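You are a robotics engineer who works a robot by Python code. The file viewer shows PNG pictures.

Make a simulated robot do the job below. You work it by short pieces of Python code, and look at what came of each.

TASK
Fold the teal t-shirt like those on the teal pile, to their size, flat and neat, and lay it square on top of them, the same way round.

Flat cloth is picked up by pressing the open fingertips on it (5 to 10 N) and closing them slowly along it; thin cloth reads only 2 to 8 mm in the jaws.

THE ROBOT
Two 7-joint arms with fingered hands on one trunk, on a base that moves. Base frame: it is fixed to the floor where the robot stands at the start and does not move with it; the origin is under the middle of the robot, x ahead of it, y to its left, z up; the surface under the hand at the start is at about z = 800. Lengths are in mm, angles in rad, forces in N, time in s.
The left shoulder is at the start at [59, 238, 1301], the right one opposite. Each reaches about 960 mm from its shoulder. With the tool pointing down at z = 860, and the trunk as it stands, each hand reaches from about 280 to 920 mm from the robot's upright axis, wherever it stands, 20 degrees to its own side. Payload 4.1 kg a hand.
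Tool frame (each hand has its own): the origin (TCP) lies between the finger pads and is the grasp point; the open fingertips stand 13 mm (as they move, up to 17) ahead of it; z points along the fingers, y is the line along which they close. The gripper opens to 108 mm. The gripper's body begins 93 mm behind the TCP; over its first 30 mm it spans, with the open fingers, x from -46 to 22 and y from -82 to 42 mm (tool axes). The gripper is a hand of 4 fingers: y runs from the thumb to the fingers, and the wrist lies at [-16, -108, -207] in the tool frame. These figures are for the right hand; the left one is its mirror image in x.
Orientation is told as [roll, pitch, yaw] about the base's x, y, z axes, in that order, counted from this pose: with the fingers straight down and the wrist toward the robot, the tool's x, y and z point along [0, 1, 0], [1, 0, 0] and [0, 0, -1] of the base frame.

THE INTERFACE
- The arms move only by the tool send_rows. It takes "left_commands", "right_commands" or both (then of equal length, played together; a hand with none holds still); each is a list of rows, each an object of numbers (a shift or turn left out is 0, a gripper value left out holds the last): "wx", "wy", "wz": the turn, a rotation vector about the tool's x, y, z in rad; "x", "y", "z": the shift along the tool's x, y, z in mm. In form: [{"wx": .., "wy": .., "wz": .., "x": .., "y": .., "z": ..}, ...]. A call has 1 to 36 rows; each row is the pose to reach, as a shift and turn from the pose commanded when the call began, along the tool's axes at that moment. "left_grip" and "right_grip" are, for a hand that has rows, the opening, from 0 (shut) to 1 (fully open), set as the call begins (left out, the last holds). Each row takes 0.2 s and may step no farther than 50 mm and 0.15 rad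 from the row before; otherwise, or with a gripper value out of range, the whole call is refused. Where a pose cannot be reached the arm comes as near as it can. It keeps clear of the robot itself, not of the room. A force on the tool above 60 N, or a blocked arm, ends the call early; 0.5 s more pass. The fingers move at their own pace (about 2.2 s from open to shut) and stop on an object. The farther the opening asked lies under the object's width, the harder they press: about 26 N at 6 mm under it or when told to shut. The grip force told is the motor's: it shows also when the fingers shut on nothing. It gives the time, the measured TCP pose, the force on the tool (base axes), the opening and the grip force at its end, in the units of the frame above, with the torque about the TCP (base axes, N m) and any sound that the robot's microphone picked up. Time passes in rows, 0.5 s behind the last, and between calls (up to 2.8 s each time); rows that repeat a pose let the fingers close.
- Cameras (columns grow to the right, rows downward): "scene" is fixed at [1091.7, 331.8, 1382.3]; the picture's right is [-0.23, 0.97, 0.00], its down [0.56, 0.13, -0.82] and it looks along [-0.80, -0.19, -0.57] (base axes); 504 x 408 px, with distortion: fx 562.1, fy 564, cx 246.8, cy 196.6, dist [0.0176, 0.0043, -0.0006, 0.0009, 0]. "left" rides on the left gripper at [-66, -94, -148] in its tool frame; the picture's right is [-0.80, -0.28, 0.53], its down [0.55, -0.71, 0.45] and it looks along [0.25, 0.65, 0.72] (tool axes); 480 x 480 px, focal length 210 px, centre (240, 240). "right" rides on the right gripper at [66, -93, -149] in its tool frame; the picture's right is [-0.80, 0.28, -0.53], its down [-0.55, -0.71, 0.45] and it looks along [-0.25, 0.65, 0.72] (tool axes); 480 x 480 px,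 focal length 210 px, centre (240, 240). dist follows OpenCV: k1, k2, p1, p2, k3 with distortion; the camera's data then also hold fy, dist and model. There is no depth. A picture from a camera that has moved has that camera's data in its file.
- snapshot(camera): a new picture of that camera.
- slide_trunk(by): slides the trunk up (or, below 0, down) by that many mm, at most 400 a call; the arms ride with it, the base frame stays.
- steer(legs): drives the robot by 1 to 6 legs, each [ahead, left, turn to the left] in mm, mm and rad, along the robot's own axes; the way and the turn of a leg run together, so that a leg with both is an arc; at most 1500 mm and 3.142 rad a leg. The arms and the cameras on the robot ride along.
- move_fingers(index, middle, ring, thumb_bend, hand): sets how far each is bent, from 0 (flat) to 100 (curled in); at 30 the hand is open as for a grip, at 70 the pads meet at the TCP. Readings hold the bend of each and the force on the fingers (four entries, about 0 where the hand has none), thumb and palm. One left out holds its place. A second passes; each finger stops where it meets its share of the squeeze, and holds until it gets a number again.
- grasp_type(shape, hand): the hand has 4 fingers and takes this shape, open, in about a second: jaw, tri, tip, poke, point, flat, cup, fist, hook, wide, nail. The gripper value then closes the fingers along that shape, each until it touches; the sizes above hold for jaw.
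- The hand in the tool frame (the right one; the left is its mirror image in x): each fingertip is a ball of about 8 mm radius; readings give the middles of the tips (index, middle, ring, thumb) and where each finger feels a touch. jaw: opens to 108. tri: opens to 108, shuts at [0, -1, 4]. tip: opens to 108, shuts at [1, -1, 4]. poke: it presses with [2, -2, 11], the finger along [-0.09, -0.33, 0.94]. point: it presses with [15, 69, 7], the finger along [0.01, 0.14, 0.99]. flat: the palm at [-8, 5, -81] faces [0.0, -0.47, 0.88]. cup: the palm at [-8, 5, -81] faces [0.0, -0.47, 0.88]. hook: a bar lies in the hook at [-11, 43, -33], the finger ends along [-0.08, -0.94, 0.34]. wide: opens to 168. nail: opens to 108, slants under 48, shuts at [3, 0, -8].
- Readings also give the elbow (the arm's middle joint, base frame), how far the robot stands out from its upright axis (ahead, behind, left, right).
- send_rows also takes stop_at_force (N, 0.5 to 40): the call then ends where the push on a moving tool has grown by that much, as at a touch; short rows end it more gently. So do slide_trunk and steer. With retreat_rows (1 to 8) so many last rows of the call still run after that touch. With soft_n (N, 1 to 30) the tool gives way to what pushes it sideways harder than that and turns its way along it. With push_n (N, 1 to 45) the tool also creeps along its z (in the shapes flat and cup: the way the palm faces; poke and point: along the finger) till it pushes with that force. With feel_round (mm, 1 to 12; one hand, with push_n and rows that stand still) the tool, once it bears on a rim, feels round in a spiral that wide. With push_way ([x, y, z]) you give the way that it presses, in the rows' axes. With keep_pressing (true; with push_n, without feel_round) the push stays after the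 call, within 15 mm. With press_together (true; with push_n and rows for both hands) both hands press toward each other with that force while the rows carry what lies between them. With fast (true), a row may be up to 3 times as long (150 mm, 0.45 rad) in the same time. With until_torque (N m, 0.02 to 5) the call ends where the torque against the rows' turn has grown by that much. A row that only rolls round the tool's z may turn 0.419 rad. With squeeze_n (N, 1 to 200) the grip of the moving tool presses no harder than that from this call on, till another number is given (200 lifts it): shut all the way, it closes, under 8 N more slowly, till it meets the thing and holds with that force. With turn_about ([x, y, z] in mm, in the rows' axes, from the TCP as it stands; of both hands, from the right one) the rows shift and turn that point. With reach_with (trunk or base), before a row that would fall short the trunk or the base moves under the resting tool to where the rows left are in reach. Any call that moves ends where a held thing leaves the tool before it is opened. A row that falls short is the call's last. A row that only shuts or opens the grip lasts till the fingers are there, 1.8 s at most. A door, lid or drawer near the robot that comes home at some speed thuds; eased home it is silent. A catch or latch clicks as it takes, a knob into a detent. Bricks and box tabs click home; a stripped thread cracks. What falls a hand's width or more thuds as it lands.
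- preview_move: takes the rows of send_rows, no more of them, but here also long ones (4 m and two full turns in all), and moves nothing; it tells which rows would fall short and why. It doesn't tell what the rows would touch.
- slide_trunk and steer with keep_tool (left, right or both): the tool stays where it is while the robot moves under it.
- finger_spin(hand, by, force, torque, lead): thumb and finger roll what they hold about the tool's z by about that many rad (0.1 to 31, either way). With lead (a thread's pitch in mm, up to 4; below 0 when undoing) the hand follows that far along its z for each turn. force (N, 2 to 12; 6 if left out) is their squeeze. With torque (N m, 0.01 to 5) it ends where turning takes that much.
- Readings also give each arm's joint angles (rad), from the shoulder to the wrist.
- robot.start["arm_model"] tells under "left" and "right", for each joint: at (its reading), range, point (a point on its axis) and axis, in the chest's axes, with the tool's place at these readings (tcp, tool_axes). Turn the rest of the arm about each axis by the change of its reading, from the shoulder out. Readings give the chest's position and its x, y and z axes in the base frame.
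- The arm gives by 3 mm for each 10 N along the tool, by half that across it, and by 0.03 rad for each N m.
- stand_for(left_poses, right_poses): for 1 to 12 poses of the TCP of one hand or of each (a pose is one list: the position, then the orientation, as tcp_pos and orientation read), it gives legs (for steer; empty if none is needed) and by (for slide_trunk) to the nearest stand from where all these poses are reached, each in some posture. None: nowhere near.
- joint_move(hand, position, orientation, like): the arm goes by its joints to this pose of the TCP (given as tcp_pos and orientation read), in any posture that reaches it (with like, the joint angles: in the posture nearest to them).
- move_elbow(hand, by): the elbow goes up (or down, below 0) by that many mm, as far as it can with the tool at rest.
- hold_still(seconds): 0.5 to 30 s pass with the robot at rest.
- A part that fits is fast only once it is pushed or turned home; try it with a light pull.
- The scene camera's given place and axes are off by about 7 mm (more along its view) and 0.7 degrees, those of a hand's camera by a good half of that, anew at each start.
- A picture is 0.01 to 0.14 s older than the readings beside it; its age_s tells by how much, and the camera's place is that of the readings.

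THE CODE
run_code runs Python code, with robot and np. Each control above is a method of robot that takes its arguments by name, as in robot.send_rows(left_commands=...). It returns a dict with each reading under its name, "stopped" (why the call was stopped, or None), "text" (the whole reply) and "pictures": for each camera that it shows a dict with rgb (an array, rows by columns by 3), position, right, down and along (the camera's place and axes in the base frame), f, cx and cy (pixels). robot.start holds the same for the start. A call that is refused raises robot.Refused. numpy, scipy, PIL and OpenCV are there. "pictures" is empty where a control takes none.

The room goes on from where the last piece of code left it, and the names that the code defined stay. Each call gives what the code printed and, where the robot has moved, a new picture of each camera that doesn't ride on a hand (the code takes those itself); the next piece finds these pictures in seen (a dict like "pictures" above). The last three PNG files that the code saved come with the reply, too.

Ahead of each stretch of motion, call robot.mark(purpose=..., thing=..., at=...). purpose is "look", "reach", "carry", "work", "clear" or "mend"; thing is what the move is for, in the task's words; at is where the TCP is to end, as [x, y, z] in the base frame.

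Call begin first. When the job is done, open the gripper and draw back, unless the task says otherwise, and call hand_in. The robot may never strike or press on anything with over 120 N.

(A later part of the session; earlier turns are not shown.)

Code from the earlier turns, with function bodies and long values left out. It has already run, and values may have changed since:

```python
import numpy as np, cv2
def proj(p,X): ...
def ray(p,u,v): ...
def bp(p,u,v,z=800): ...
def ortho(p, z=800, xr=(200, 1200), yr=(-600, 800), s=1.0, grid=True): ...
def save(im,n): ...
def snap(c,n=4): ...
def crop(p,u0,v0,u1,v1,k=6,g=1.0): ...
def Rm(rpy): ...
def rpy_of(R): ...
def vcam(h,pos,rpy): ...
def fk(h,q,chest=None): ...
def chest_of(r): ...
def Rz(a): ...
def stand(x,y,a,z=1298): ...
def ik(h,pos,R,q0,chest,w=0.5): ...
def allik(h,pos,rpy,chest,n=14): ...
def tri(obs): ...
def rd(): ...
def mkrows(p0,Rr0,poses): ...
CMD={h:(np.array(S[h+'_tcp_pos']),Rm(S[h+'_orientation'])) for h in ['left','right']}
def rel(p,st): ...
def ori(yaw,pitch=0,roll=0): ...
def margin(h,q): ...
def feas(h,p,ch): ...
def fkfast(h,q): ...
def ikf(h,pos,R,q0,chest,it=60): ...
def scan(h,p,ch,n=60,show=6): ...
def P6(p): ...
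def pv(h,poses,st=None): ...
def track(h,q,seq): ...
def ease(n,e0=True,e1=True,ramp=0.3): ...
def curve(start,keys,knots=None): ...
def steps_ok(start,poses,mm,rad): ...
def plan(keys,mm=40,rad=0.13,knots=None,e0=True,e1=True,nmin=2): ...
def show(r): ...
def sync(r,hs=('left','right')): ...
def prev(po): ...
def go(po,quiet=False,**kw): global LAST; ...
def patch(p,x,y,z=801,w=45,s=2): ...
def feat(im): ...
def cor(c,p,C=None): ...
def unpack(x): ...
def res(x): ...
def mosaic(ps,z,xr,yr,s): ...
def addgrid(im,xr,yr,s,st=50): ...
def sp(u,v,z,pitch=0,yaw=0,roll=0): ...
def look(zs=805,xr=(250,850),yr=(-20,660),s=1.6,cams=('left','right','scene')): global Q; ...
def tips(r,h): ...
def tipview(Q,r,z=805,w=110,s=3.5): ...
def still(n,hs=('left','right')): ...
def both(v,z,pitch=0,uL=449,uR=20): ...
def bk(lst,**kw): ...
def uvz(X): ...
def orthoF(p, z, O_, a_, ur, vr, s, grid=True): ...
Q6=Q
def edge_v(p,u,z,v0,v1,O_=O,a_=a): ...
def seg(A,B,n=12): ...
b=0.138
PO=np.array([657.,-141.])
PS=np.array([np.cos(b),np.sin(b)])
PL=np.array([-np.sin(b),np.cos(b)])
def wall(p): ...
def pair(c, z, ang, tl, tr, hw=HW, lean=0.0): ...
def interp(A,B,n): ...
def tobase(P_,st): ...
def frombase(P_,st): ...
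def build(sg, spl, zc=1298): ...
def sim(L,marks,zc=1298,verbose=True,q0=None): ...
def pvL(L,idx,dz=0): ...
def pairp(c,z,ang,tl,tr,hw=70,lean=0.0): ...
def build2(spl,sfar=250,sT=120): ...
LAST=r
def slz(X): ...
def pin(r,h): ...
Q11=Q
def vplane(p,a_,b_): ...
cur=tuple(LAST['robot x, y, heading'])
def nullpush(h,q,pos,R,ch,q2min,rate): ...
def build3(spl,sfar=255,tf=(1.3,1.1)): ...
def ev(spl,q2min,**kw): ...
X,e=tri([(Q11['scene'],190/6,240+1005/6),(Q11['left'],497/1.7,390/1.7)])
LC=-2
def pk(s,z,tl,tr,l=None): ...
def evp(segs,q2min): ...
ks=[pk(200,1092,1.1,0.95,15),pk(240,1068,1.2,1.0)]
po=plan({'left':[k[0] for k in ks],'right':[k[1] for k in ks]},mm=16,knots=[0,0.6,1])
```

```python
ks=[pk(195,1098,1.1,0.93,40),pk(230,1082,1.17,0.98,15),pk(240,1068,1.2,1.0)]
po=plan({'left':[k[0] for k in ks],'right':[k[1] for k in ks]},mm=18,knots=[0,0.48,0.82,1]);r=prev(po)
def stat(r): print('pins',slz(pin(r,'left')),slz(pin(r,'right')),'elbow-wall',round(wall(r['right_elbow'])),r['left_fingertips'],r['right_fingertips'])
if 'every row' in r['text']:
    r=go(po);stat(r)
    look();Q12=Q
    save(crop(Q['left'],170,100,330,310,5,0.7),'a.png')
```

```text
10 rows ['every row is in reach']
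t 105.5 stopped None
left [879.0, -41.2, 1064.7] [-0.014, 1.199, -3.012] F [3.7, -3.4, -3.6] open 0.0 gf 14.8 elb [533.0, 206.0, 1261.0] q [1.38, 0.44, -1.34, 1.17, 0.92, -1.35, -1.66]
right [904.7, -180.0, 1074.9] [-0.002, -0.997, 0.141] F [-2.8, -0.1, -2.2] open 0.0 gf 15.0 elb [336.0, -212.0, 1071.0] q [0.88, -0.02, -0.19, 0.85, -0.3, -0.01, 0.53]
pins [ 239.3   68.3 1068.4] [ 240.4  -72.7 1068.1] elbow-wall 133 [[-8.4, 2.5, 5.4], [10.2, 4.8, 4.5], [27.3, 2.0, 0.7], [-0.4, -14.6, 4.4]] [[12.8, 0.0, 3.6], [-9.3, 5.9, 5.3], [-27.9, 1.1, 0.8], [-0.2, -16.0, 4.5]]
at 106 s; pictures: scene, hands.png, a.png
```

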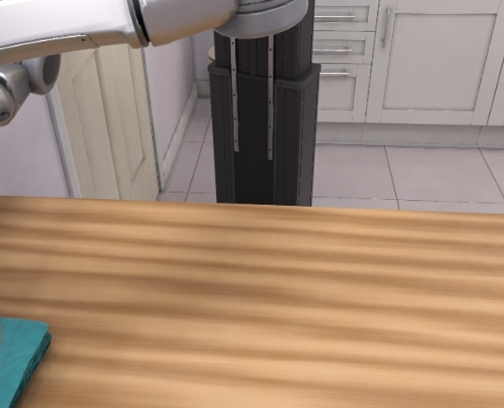

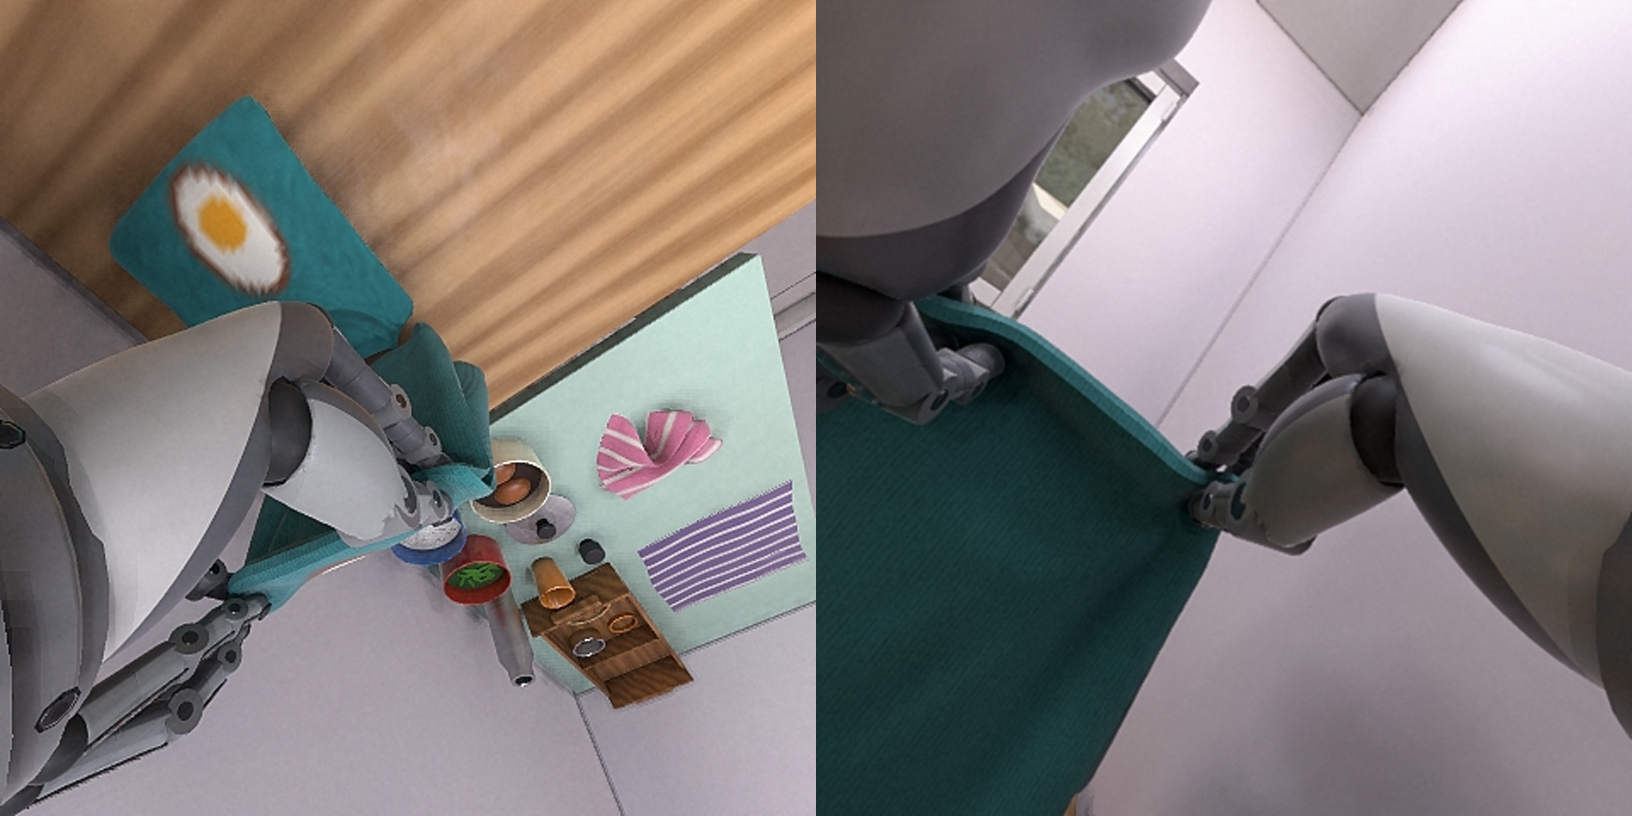

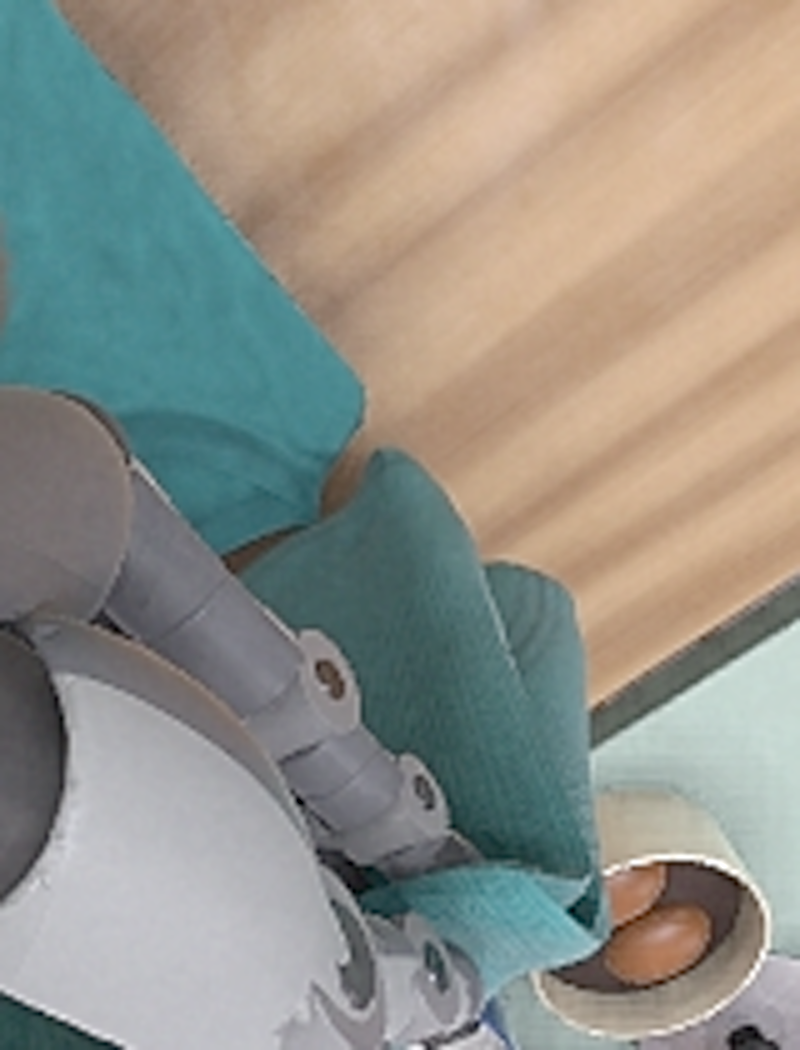

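```python
def pileview(p,z,s=3,sr=(-60,320),lr=(-170,170)):
    return orthoF(p,z,PO,b,lr,sr,s)
save(pileview(Q12['left'],831),'a.png')
def swivel(h,q,pos,R,ch,target):
    for k in range(40):
        t,Rt,pts,ax=fkfast(h,q);J=np.vstack([np.cross(ax,t-pts).T,200*ax.T]);n=np.linalg.svd(J)[2][-1]
        el=ch[0]+ch[1]@pts[3];q2,_,el2=ikf(h,pos,R,q+0.05*n,ch)
        if wall(el2)<wall(el): q2,_,el2=ikf(h,pos,R,q-0.05*n,ch)
        q=q2;print('   ',el2.round(),round(wall(el2)),q.round(2))
        if wall(el2)>target:break
    return q
swivel('right',np.array(LAST['right_joint angles']),*CMD['right'],stand(*cur),200)
for smid,st2 in [((170,1000,1.1,0.95),(-4,140,-0.28)),((130,965,1.0,0.9),(-8,180,-0.34))]:
    for q2 in (-1,0.15,0.25):
        segs=[('p',pk(238,1035,1.2,1.0)),('p',pk(*smid)),('st',st2),('p',pk(80,912,0.85,0.8)),('p',pk(18,860,0.72,0.65)),('p',pk(-15,885,0.72,0.6))]
        r_=evp(segs,q2);print(st2,q2,'L',r_['left'],'| R',r_['right'])
```

```text
[ 341. -208. 1072.] 136 [ 0.88 -0.02 -0.17  0.82 -0.34  0.02  0.55]
    [ 342. -208. 1072.] 137 [ 0.88 -0.02 -0.17  0.81 -0.37  0.02  0.58]
    [ 342. -207. 1073.] 137 [ 0.88 -0.03 -0.16  0.8  -0.41  0.03  0.61]
    [ 342. -207. 1073.] 137 [ 0.88 -0.03 -0.15  0.79 -0.45  0.04  0.65]
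    [ 342. -207. 1073.] 138 [ 0.89 -0.03 -0.15  0.78 -0.48  0.05  0.68]
    [ 343. -206. 1074.] 138 [ 0.89 -0.03 -0.14  0.78 -0.52  0.06  0.71]
    [ 343. -205. 1074.] 139 [ 0.89 -0.03 -0.12  0.77 -0.56  0.06  0.73]
    [ 343. -205. 1074.] 140 [ 0.89 -0.04 -0.11  0.76 -0.6   0.07  0.76]
    [ 343. -204. 1074.] 141 [ 0.89 -0.04 -0.1   0.76 -0.64  0.08  0.79]
    [ 344. -203. 1075.] 141 [ 0.89 -0.04 -0.09  0.75 -0.67  0.09  0.82]
    [ 344. -202. 1075.] 142 [ 0.89 -0.05 -0.07  0.74 -0.71  0.1   0.84]
    [ 344. -201. 1075.] 143 [ 0.89 -0.05 -0.05  0.74 -0.75  0.11  0.87]
    [ 344. -200. 1076.] 144 [ 0.89 -0.06 -0.04  0.73 -0.79  0.11  0.89]
    [ 345. -198. 1076.] 146 [ 0.89 -0.06 -0.02  0.73 -0.83  0.12  0.91]
    [ 345. -197. 1076.] 147 [ 0.9  -0.07 -0.    0.72 -0.87  0.13  0.93]
    [ 345. -196. 1077.] 148 [ 0.9  -0.07  0.02  0.71 -0.91  0.14  0.95]
    [ 345. -194. 1077.] 150 [ 0.9  -0.08  0.04  0.71 -0.95  0.15  0.97]
    [ 346. -192. 1077.] 151 [ 0.9  -0.08  0.06  0.71 -0.99  0.16  0.99]
    [ 346. -191. 1078.] 153 [ 0.9  -0.09  0.09  0.7  -1.02  0.17  1.01]
    [ 346. -189. 1078.] 155 [ 0.9  -0.09  0.11  0.7  -1.06  0.18  1.03]
    [ 347. -187. 1078.] 156 [ 0.91 -0.1   0.14  0.69 -1.1   0.19  1.04]
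    [ 347. -185. 1079.] 158 [ 0.91 -0.11  0.16  0.69 -1.14  0.2   1.05]
    [ 347. -183. 1079.] 160 [ 0.91 -0.12  0.19  0.69 -1.18  0.21  1.07]
    [ 348. -181. 1080.] 162 [ 0.91 -0.12  0.22  0.69 -1.21  0.22  1.08]
    [ 348. -179. 1081.] 164 [ 0.92 -0.13  0.25  0.68 -1.25  0.24  1.09]
    [ 348. -177. 1081.] 167 [ 0.92 -0.14  0.28  0.68 -1.29  0.25  1.1 ]
    [ 349. -174. 1082.] 169 [ 0.92 -0.15  0.31  0.68 -1.32  0.26  1.11]
    [ 349. -172. 1083.] 171 [ 0.93 -0.16  0.34  0.68 -1.36  0.27  1.11]
    [ 349. -169. 1084.] 174 [ 0.93 -0.16  0.37  0.68 -1.39  0.28  1.12]
    [ 350. -167. 1085.] 176 [ 0.93 -0.17  0.41  0.68 -1.43  0.29  1.12]
    [ 350. -164. 1086.] 178 [ 0.94 -0.18  0.44  0.68 -1.46  0.31  1.13]
    [ 351. -162. 1087.] 181 [ 0.94 -0.19  0.47  0.68 -1.49  0.32  1.13]
    [ 351. -159. 1088.] 183 [ 0.95 -0.2   0.51  0.68 -1.53  0.33  1.13]
    [ 352. -157. 1089.] 186 [ 0.95 -0.21  0.54  0.68 -1.56  0.34  1.13]
    [ 353. -154. 1090.] 189 [ 0.96 -0.22  0.58  0.68 -1.59  0.35  1.13]
    [ 353. -151. 1092.] 191 [ 0.97 -0.23  0.61  0.68 -1.62  0.37  1.13]
    [ 354. -149. 1093.] 194 [ 0.97 -0.23  0.65  0.68 -1.65  0.38  1.13]
    [ 354. -146. 1094.] 196 [ 0.98 -0.24  0.68  0.68 -1.68  0.39  1.13]
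    [ 355. -143. 1096.] 199 [ 0.99 -0.25  0.72  0.68 -1.71  0.4   1.12]
    [ 356. -141. 1098.] 201 [ 1.   -0.26  0.76  0.68 -1.74  0.41  1.12]
(-4, 140, -0.28) -1 L 0/1.10 0/1.32 0/0.95 0/1.07 0/1.13 0/1.30 | R 0/0.74/w138 0/1.09/w121 0/0.92/w124 0/1.18/w119 0/1.33/w86 0/1.54/w48
(-4, 140, -0.28) 0.15 L 0/1.10 0/1.32 0/0.95 0/1.07 0/1.13 0/1.30 | R 0/0.81/w138 0/1.11/w124 0/0.93/w126 0/1.19/w119 0/1.34/w87 0/1.54/w50
(-4, 140, -0.28) 0.25 L 0/1.10 0/1.32 0/0.95 0/1.07 0/1.13 0/1.30 | R 0/0.81/w138 0/1.11/w124 0/0.95/w126 0/1.20/w120 0/1.35/w90 0/1.55/w55
(-8, 180, -0.34) -1 L 0/1.10 0/1.38 0/0.92 0/0.95 0/1.01 0/1.20 | R 0/0.74/w138 0/1.21/w109 0/0.91/w115 0/1.05/w141 0/1.21/w108 0/1.43/w69
(-8, 180, -0.34) 0.15 L 0/1.10 0/1.38 0/0.92 0/0.95 0/1.01 0/1.20 | R 0/0.81/w138 0/1.22/w110 0/0.90/w114 0/1.04/w142 0/1.21/w107 0/1.42/w67
(-8, 180, -0.34) 0.25 L 0/1.10 0/1.38 0/0.92 0/0.95 0/1.01 0/1.20 | R 0/0.81/w138 0/1.22/w110 0/0.91/w114 0/1.05/w141 0/1.22/w109 0/1.43/w70
at 106 s; pictures: a.png
```

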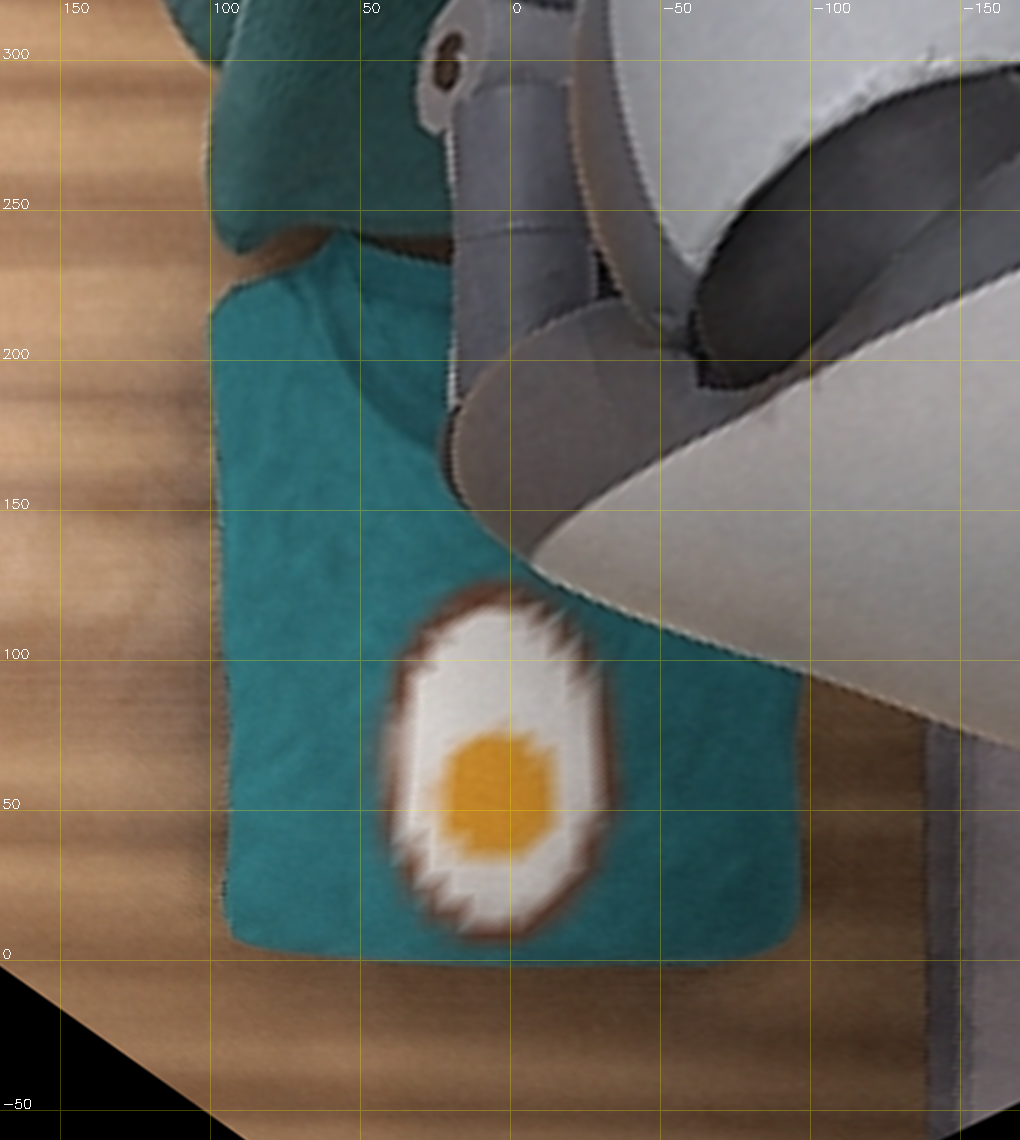

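```python
LC=-1
ks=[pk(237,1043,1.2,1.0),pk(205,1024,1.15,0.98),pk(165,997,1.08,0.94),pk(130,968,1.0,0.9)]
po=plan({'left':[k[0] for k in ks],'right':[k[1] for k in ks]},mm=14);r=prev(po)
if 'every row' in r['text']:
    r=go(po);stat(r)
    look();Q13=Q
    save(crop(Q['left'],170,130,380,380,4,0.7),'a.png')
```

```text
15 rows ['every row is in reach']
t 110.2 stopped None
left [768.9, -56.4, 965.7] [0.0, 1.0, -3.004] F [4.0, -3.2, -2.8] open 0.0 gf 14.4 elb [524.0, 230.0, 1206.0] q [1.23, 0.45, -1.32, 1.42, 0.95, -1.44, -1.49]
right [795.6, -194.3, 975.0] [-0.002, -0.901, 0.138] F [-1.8, 1.7, -1.0] open 0.0 gf 15.1 elb [232.0, -251.0, 982.0] q [0.53, 0.09, -0.37, 1.24, -0.31, -0.15, 0.6]
pins [128.8  68.4 968.2] [129.7 -71.9 968.2] elbow-wall 109 [[-9.8, 4.2, 4.9], [10.2, 4.8, 4.5], [27.3, 2.0, 0.7], [-0.4, -14.6, 4.4]] [[12.2, 0.4, 3.1], [-9.3, 5.9, 5.3], [-27.9, 1.1, 0.8], [-0.2, -16.0, 4.5]]
at 110 s; pictures: scene, hands.png, a.png
```

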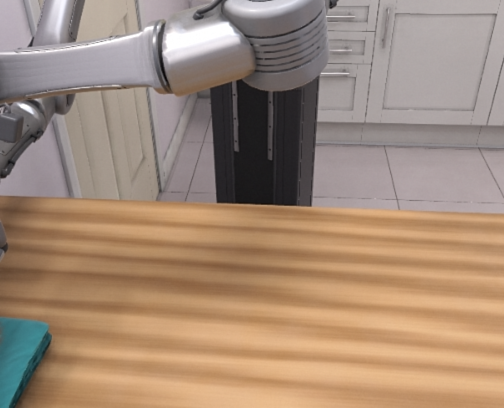

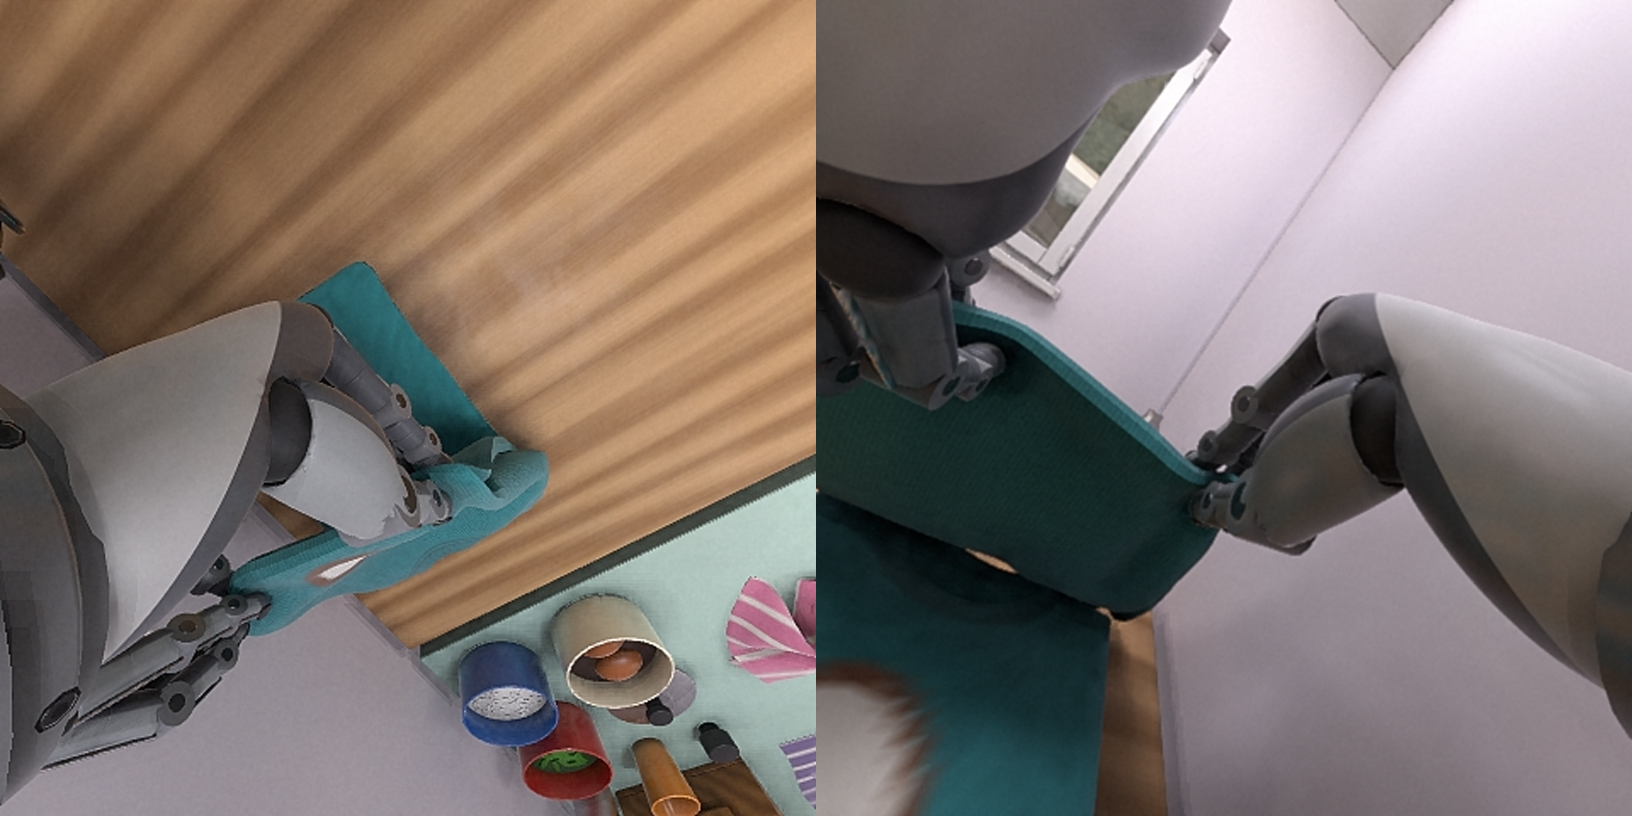

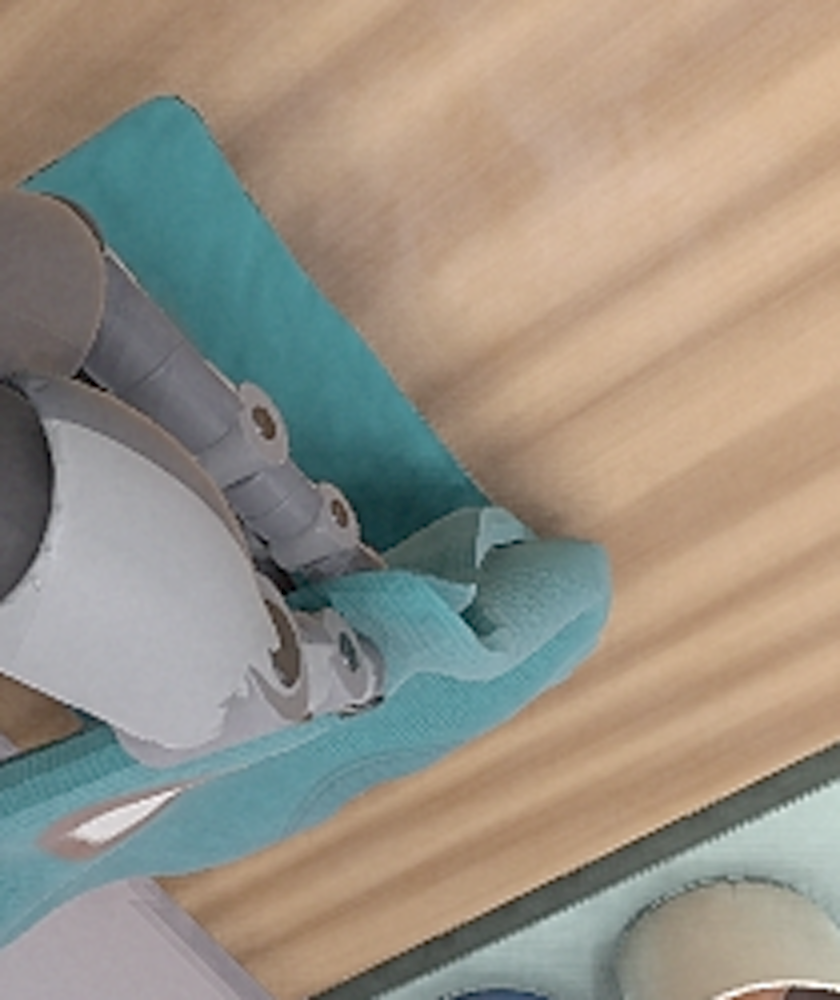

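```python
print([slz(bp(Q13['left'],548/1.7,465/1.7,z)).tolist() for z in (810,840,870)],[slz(bp(Q13['right'],(1152-816)/1.7,608/1.7,z)).tolist() for z in (810,825,840)])
st2=(-7,170,-0.33)
segs=[('st',st2),('p',pk(80,912,0.87,0.8)),('p',pk(18,858,0.75,0.65)),('p',pk(-12,872,0.75,0.6))]
for q2 in (-1,0.25): print(evp(segs,q2))
Lx=[(CMD['left'],CMD['right'],st2)]+[(x[0],x[1],st2) for k,x in segs if k=='p']
r=pvL(Lx,range(len(Lx)))
if 'every row' in r['text']:
    st0=LAST['robot x, y, heading'];dth=st2[2]-st0[2]
    d=Rz(-(st0[2]+dth/2))[:2,:2]@(np.array(st2[:2])-st0[:2])/np.sinc(dth/2/np.pi)
    r=robot.steer(legs=[[float(d[0]),float(d[1]),float(dth)]],keep_tool='both');LAST=r;show(r);sync(r);print(r['robot x, y, heading']);stat(r)
    cur=tuple(r['robot x, y, heading'])
    for q2 in (-1,0.25): print(evp(segs[1:],q2))
    look()
```

```text
[[259.0, 118.7, 810.0], [238.8, 119.5, 840.0], [218.6, 120.3, 870.0]] [[302.2, -151.9, 810.0], [274.4, -140.3, 825.0], [246.5, -128.7, 840.0]]
{'left': '0/0.97 0/1.01 0/1.07 0/1.22', 'right': '0/0.96/w114 0/1.09/w136 0/1.24/w106 0/1.41/w76'}
{'left': '0/0.97 0/1.01 0/1.07 0/1.22', 'right': '0/0.96/w113 0/1.09/w136 0/1.25/w107 0/1.42/w77'}
4 rows ['every row is in reach']
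t 113.8 stopped None
left [768.3, -60.6, 966.0] [-0.007, 0.998, -3.016] F [3.4, -3.1, -2.9] open 0.0 gf 14.8 elb [495.0, 213.0, 1214.0] q [1.32, 0.24, -1.33, 1.03, 1.01, -1.38, -1.57]
right [794.6, -197.8, 974.7] [0.0, -0.899, 0.133] F [-2.4, 1.4, -3.3] open 0.0 gf 15.2 elb [229.0, -210.0, 1028.0] q [0.69, 0.23, -0.48, 0.99, -0.14, 0.04, 0.65]
[-9.2, 166.3, -0.335]
pins [127.6  64.3 968.5] [128.2 -75.2 967.9] elbow-wall 150 [[-9.8, 4.2, 4.9], [10.2, 4.8, 4.5], [27.3, 2.0, 0.7], [-0.4, -14.6, 4.4]] [[12.2, 0.4, 3.1], [-9.3, 5.9, 5.3], [-27.9, 1.1, 0.8], [-0.2, -16.0, 4.5]]
{'left': '0/1.03 0/1.09 0/1.23', 'right': '0/1.08/w136 0/1.24/w106 0/1.41/w75'}
{'left': '0/1.03 0/1.09 0/1.23', 'right': '0/1.09/w137 0/1.25/w108 0/1.41/w79'}
at 114 s; pictures: scene, hands.png
```

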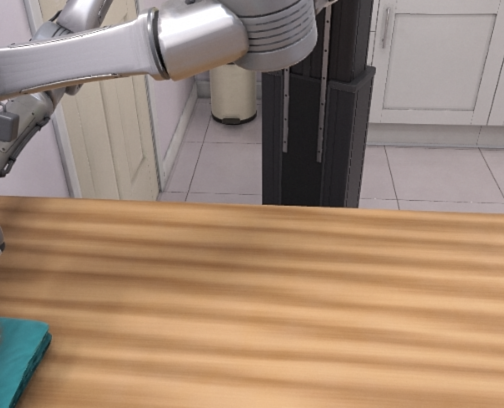

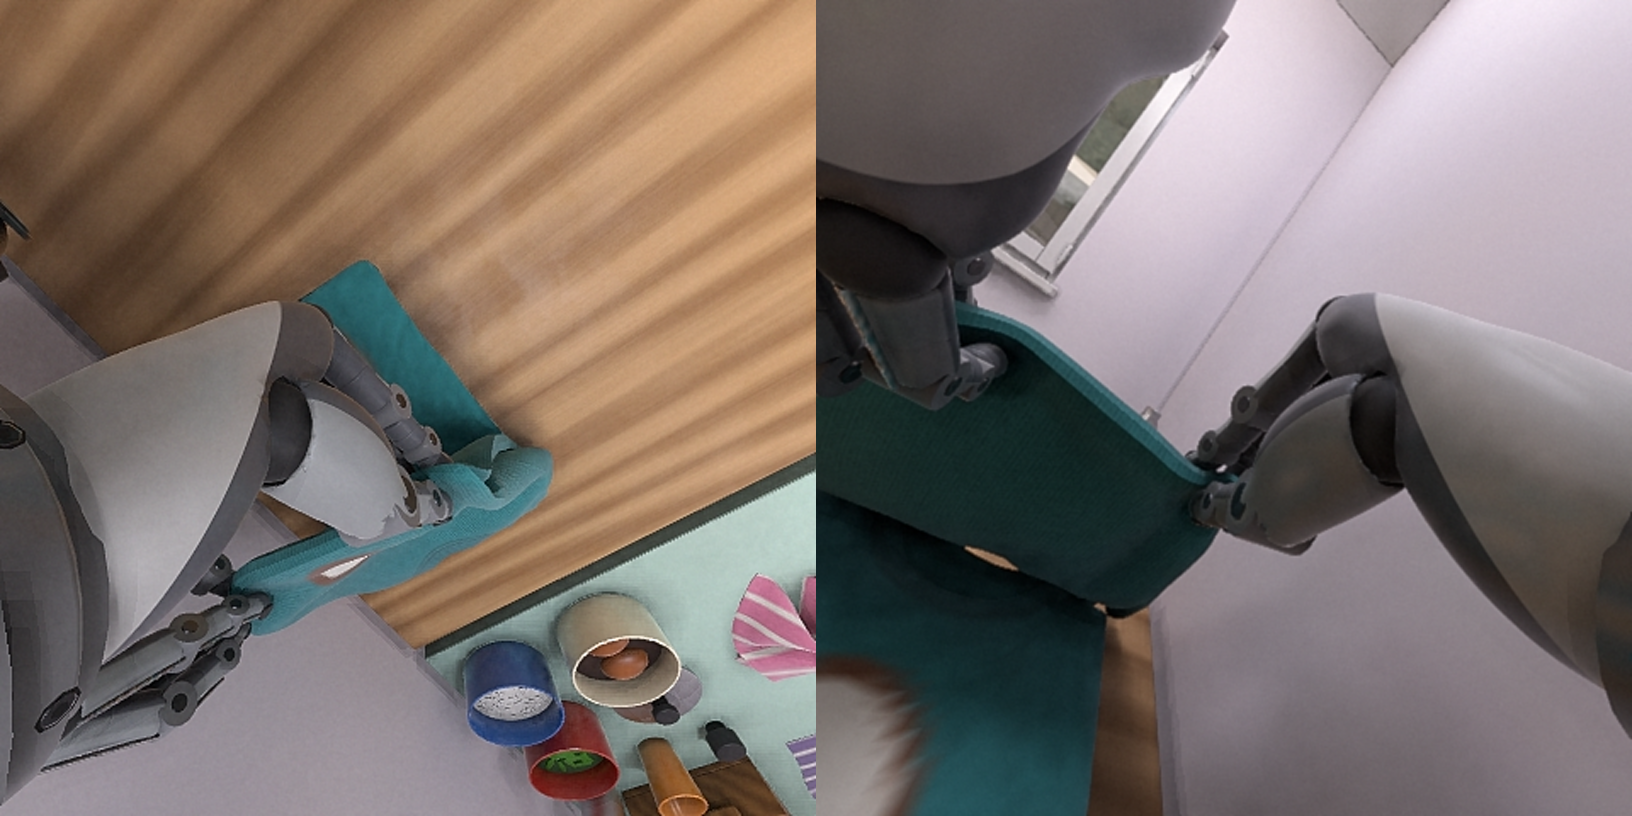

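```python
ks=[pk(82,917,0.88,0.81),pk(45,882,0.8,0.72),pk(20,862,0.75,0.65)]
po=plan({'left':[k[0] for k in ks],'right':[k[1] for k in ks]},mm=14);r=prev(po)
if 'every row' in r['text']:
    r=go(po);stat(r)
    look();Q14=Q
    save(pileview(Q['left'],852),'a.png')
```

```text
14 rows ['every row is in reach']
t 118.1 stopped None
left [660.5, -70.5, 861.4] [0.004, 0.75, -3.002] F [4.9, -3.1, -1.9] open 0.0 gf 15.4 elb [476.0, 223.0, 1153.0] q [1.16, 0.2, -1.29, 1.14, 1.07, -1.4, -1.5]
right [688.4, -207.3, 868.7] [0.002, -0.651, 0.133] F [0.6, 1.7, 0.2] open 0.0 gf 15.3 elb [141.0, -267.0, 1000.0] q [0.5, 0.43, -0.69, 1.27, -0.09, -0.17, 0.76]
pins [ 19.9  69.3 862.2] [ 20.  -70.  862.2] elbow-wall 106 [[-9.8, 4.2, 4.9], [9.9, 6.2, 6.4], [27.3, 2.0, 0.7], [0.5, -14.4, 5.4]] [[12.2, 0.4, 3.1], [-9.6, 5.6, 4.4], [-28.2, -0.2, 1.6], [-0.2, -16.0, 4.5]]
at 119 s; pictures: scene, hands.png, a.png
```

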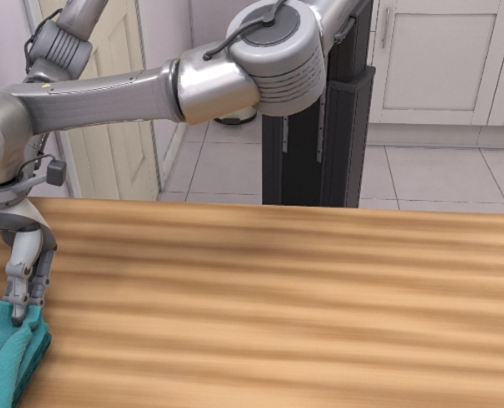

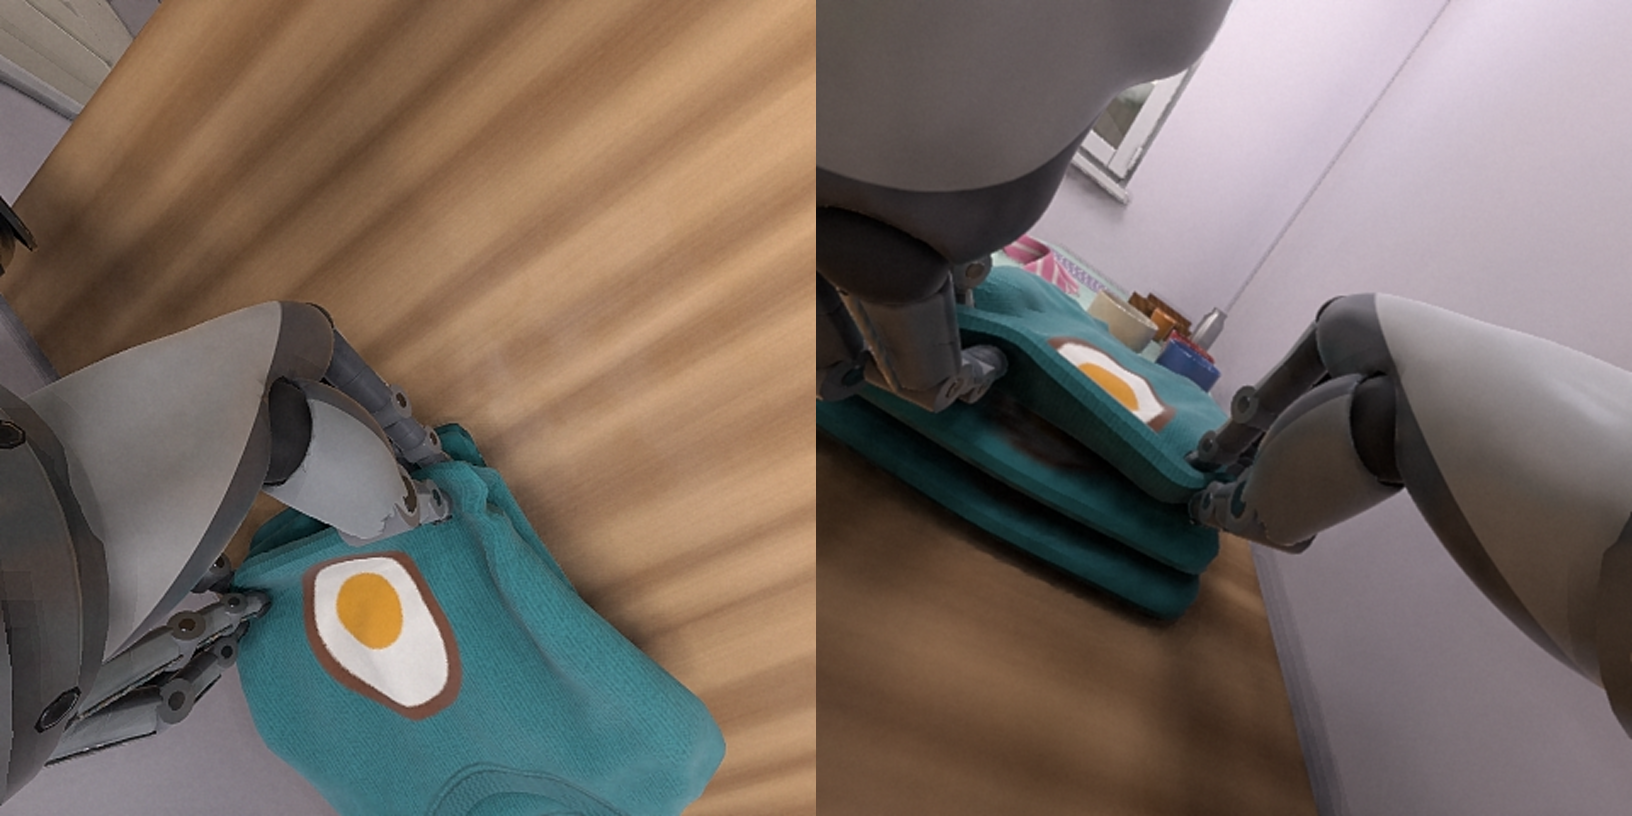

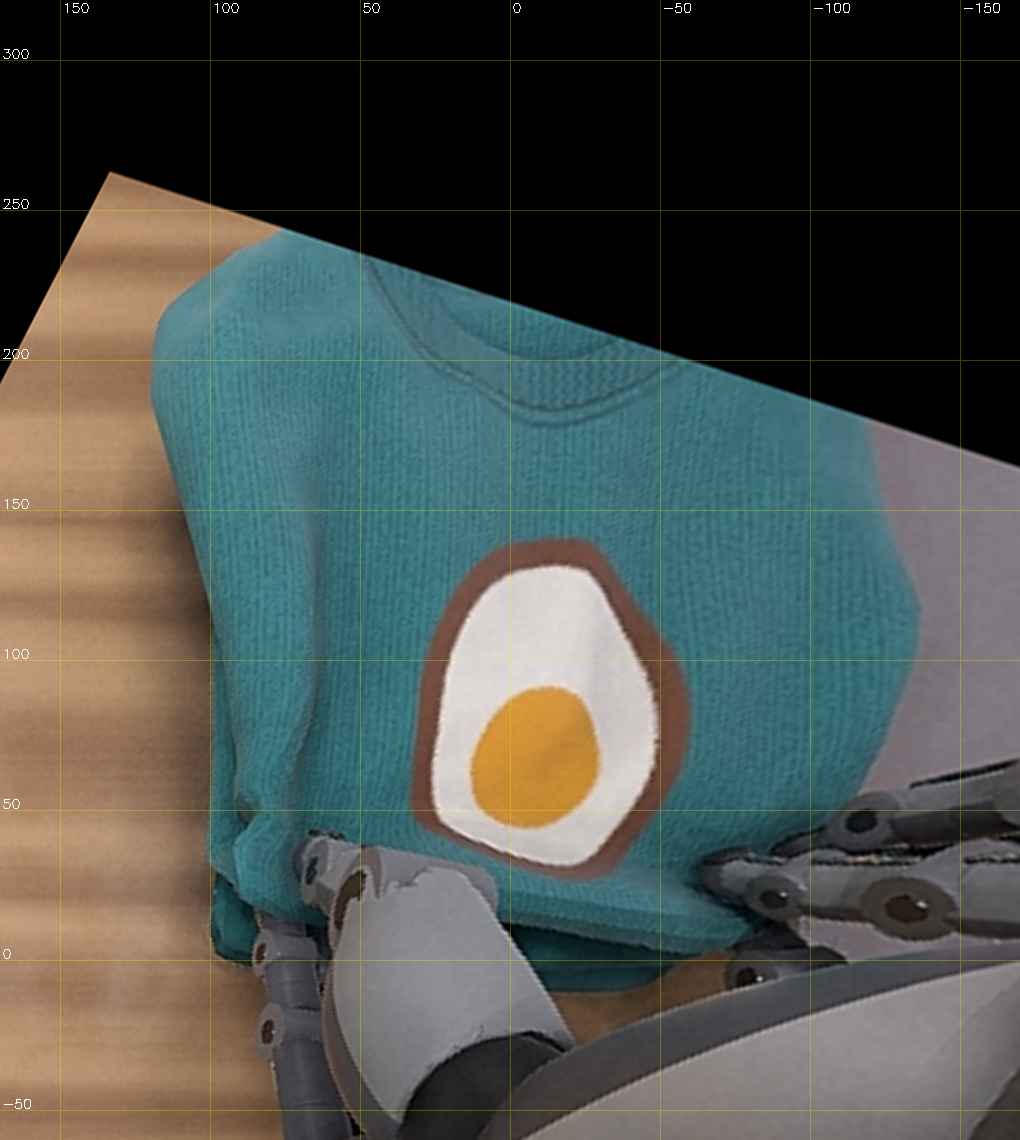

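```python
rl=[(19,862,.75,.65,-1),(17,862,.75,.64,-1),(12,863,.74,.61,-1),(4,865,.72,.56,-1),(-6,869,.69,.49,-1),(-15,877,.66,.41,0),(-20,891,.62,.32,2),(-20,910,.58,.22,6),(-14,930,.55,.12,12),(-5,948,.52,.02,18),(2,958,.5,-.04,22)]
ks=[pk(*x) for x in rl]
print(evp([('p',k) for k in ks],-1)['right'])
po={'left':[k[0] for k in ks],'right':[k[1] for k in ks]};prev(po)
for k in ks[::2]:
    p,R=k[1];print([int(wall(p+R@np.array(t))) for t in ([-51,0,-100],[-16,-108,-207])])
```

```text
0/1.25/w104 0/1.26/w101 0/1.29/w90 0/1.35/w74 0/1.42/w52 0/1.49/w31 0/1.55/w13 0/1.59/w1 0/1.59/w-2 0/1.55/w-1 0/1.50/w5
11 rows ['every row is in reach']
[36, 72]
[36, 72]
[36, 72]
[39, 75]
[49, 85]
[59, 94]
at 119 s; pictures: scene
```

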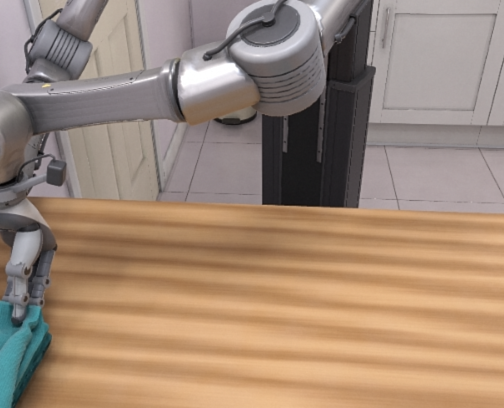

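```python
q_in=swivel('right',np.array(LAST['right_joint angles']),*CMD['right'],stand(*cur),215)
keepq=LAST['right_joint angles'];LAST['right_joint angles']=list(q_in)
print(evp([('p',k) for k in ks],-1)['right']);print(evp([('p',k) for k in ks],0.2)['right'])
LAST['right_joint angles']=keepq
```

```text
[ 146. -267. 1001.] 106 [ 0.51  0.43 -0.7   1.25 -0.05 -0.16  0.73]
    [ 145. -265. 1000.] 107 [ 0.5   0.42 -0.69  1.26 -0.02 -0.17  0.69]
    [ 145. -264.  999.] 109 [ 0.5   0.42 -0.68  1.26  0.01 -0.18  0.65]
    [ 145. -262.  998.] 110 [ 0.5   0.41 -0.67  1.27  0.04 -0.18  0.61]
    [ 144. -261.  997.] 112 [ 0.49  0.41 -0.66  1.28  0.07 -0.19  0.57]
    [ 144. -259.  995.] 114 [ 0.49  0.4  -0.65  1.28  0.1  -0.2   0.54]
    [ 144. -257.  994.] 116 [ 0.49  0.4  -0.64  1.29  0.13 -0.21  0.5 ]
    [ 143. -255.  993.] 118 [ 0.49  0.39 -0.63  1.29  0.15 -0.21  0.46]
    [ 143. -253.  992.] 120 [ 0.48  0.38 -0.62  1.3   0.18 -0.22  0.42]
    [ 143. -251.  990.] 122 [ 0.48  0.38 -0.6   1.31  0.21 -0.23  0.38]
    [ 143. -248.  989.] 124 [ 0.47  0.37 -0.59  1.31  0.23 -0.24  0.35]
    [ 143. -246.  988.] 127 [ 0.47  0.36 -0.57  1.32  0.26 -0.25  0.31]
    [ 142. -243.  986.] 129 [ 0.47  0.35 -0.56  1.32  0.28 -0.26  0.27]
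    [ 142. -241.  985.] 132 [ 0.46  0.35 -0.55  1.33  0.31 -0.27  0.23]
    [ 142. -238.  983.] 135 [ 0.46  0.34 -0.53  1.33  0.33 -0.28  0.19]
    [ 142. -235.  982.] 138 [ 0.46  0.33 -0.51  1.34  0.36 -0.29  0.15]
    [ 142. -232.  981.] 141 [ 0.45  0.32 -0.5   1.34  0.38 -0.3   0.12]
    [ 142. -229.  979.] 144 [ 0.45  0.31 -0.48  1.35  0.4  -0.31  0.08]
    [ 142. -225.  978.] 148 [ 0.45  0.3  -0.46  1.35  0.42 -0.32  0.04]
    [ 142. -221.  976.] 151 [ 0.44  0.29 -0.44  1.35  0.44 -0.34  0.  ]
    [ 143. -218.  975.] 155 [ 0.44  0.27 -0.42  1.36  0.46 -0.35 -0.03]
    [ 143. -214.  973.] 159 [ 0.44  0.26 -0.4   1.36  0.48 -0.36 -0.07]
    [ 143. -209.  972.] 163 [ 0.43  0.25 -0.38  1.36  0.5  -0.37 -0.11]
    [ 144. -205.  970.] 167 [ 0.43  0.24 -0.36  1.37  0.51 -0.39 -0.15]
    [ 144. -201.  969.] 171 [ 0.43  0.22 -0.34  1.37  0.53 -0.4  -0.18]
    [ 145. -196.  968.] 176 [ 0.43  0.21 -0.31  1.37  0.54 -0.42 -0.22]
    [ 146. -191.  966.] 181 [ 0.42  0.19 -0.29  1.37  0.56 -0.43 -0.26]
    [ 147. -186.  965.] 185 [ 0.42  0.18 -0.26  1.38  0.57 -0.45 -0.29]
    [ 148. -181.  964.] 190 [ 0.42  0.16 -0.24  1.38  0.58 -0.46 -0.33]
    [ 149. -176.  963.] 196 [ 0.42  0.14 -0.21  1.38  0.59 -0.48 -0.36]
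    [ 150. -170.  962.] 201 [ 0.42  0.13 -0.19  1.38  0.6  -0.49 -0.4 ]
    [ 152. -165.  962.] 206 [ 0.42  0.11 -0.16  1.38  0.61 -0.51 -0.43]
    [ 153. -159.  961.] 212 [ 0.42  0.09 -0.14  1.39  0.62 -0.53 -0.46]
    [ 155. -153.  961.] 217 [ 0.42  0.07 -0.11  1.39  0.62 -0.54 -0.5 ]
0/1.39/w217 0/1.40/w217 0/1.42/w218 0/1.45/w220 0/1.48/w222 0/1.52/w220 0/1.54/w215 0/1.54/w208 0/1.50/w201 0/1.43/w196 0/1.37/w194
0/1.38/w178 0/1.39/w178 0/1.41/w179 0/1.44/w179 0/1.48/w176 0/1.52/w171 0/1.55/w164 0/1.56/w156 0/1.53/w150 0/1.46/w147 0/1.40/w147
at 119 s; pictures: none, as the robot has not moved
```

```python
ch=stand(*cur)
def wristinfo(q):
    t,Rt,pts,ax=fkfast('right',np.array(q));P_=ch[0]+pts@ch[1].T;A_=ax@ch[1].T
    for i in (4,5,6): print('  j',i+1,slz(P_[i]),'wall',round(wall(P_[i])),'axis(s,l,z)',np.round([A_[i][:2]@PS,A_[i][:2]@PL,A_[i][2]],2))
for q in [LAST['right_joint angles'],[0.45,0.31,-0.48,1.35,0.4,-0.31,0.08],[0.43,0.21,-0.31,1.37,0.54,-0.42,-0.22]]: print(q);wristinfo(q)
# outline of the wrist in a known posture
q6=[0.26,0.35,-0.83,1.92,-0.06,-1.39,0.88];c1=stand(-12.1,127.5,0.093)
t,Rt,pts,ax=fkfast('right',np.array(q6));P_=c1[0]+pts@c1[1].T;A_=ax@c1[1].T
sc=Q6['scene'];im=crop(sc,110,70,270,230,6).copy()
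def dot(X,col):
    uv=proj(sc,X);cv2.circle(im,(int((uv[0]-110)*6),int((uv[1]-70)*6)),5,col,-1)
for d in (-100,-75,-50,-25,0,25,50,75,100): dot(P_[5]+d*A_[5],(255,0,0) if d>0 else (0,0,255) if d<0 else (0,0,0))
for d in (-75,-50,-25,0,25,50): dot(P_[6]+d*A_[6],(0,255,0))
save(im,'a.png')
```

```text
[0.499, 0.426, -0.693, 1.267, -0.091, -0.171, 0.764]
  j 5 [-423.7  -60.7  959.4] wall 99 axis(s,l,z) [ 0.98  0.11 -0.14]
  j 6 [-191.3  -82.3  971.1] wall 77 axis(s,l,z) [ 0.18 -0.72  0.67]
  j 7 [-138.3  -82.4  956.5] wall 77 axis(s,l,z) [ 0.96 -0.   -0.26]
[0.45, 0.31, -0.48, 1.35, 0.4, -0.31, 0.08]
  j 5 [-415.5  -28.   955.2] wall 132 axis(s,l,z) [1.   0.03 0.04]
  j 6 [-189.6  -86.7  968.9] wall 72 axis(s,l,z) [ 0.03 -1.    0.08]
  j 7 [-136.7  -86.5  954.2] wall 73 axis(s,l,z) [ 0.96  0.   -0.27]
[0.43, 0.21, -0.31, 1.37, 0.54, -0.42, -0.22]
  j 5 [-406.4   -5.7  953.1] wall 154 axis(s,l,z) [ 0.99 -0.09  0.13]
  j 6 [-188.8  -89.5  969.6] wall 70 axis(s,l,z) [-0.06 -0.98 -0.2 ]
  j 7 [-136.   -89.7  954.5] wall 69 axis(s,l,z) [ 0.96 -0.   -0.27]
at 119 s; pictures: a.png
```

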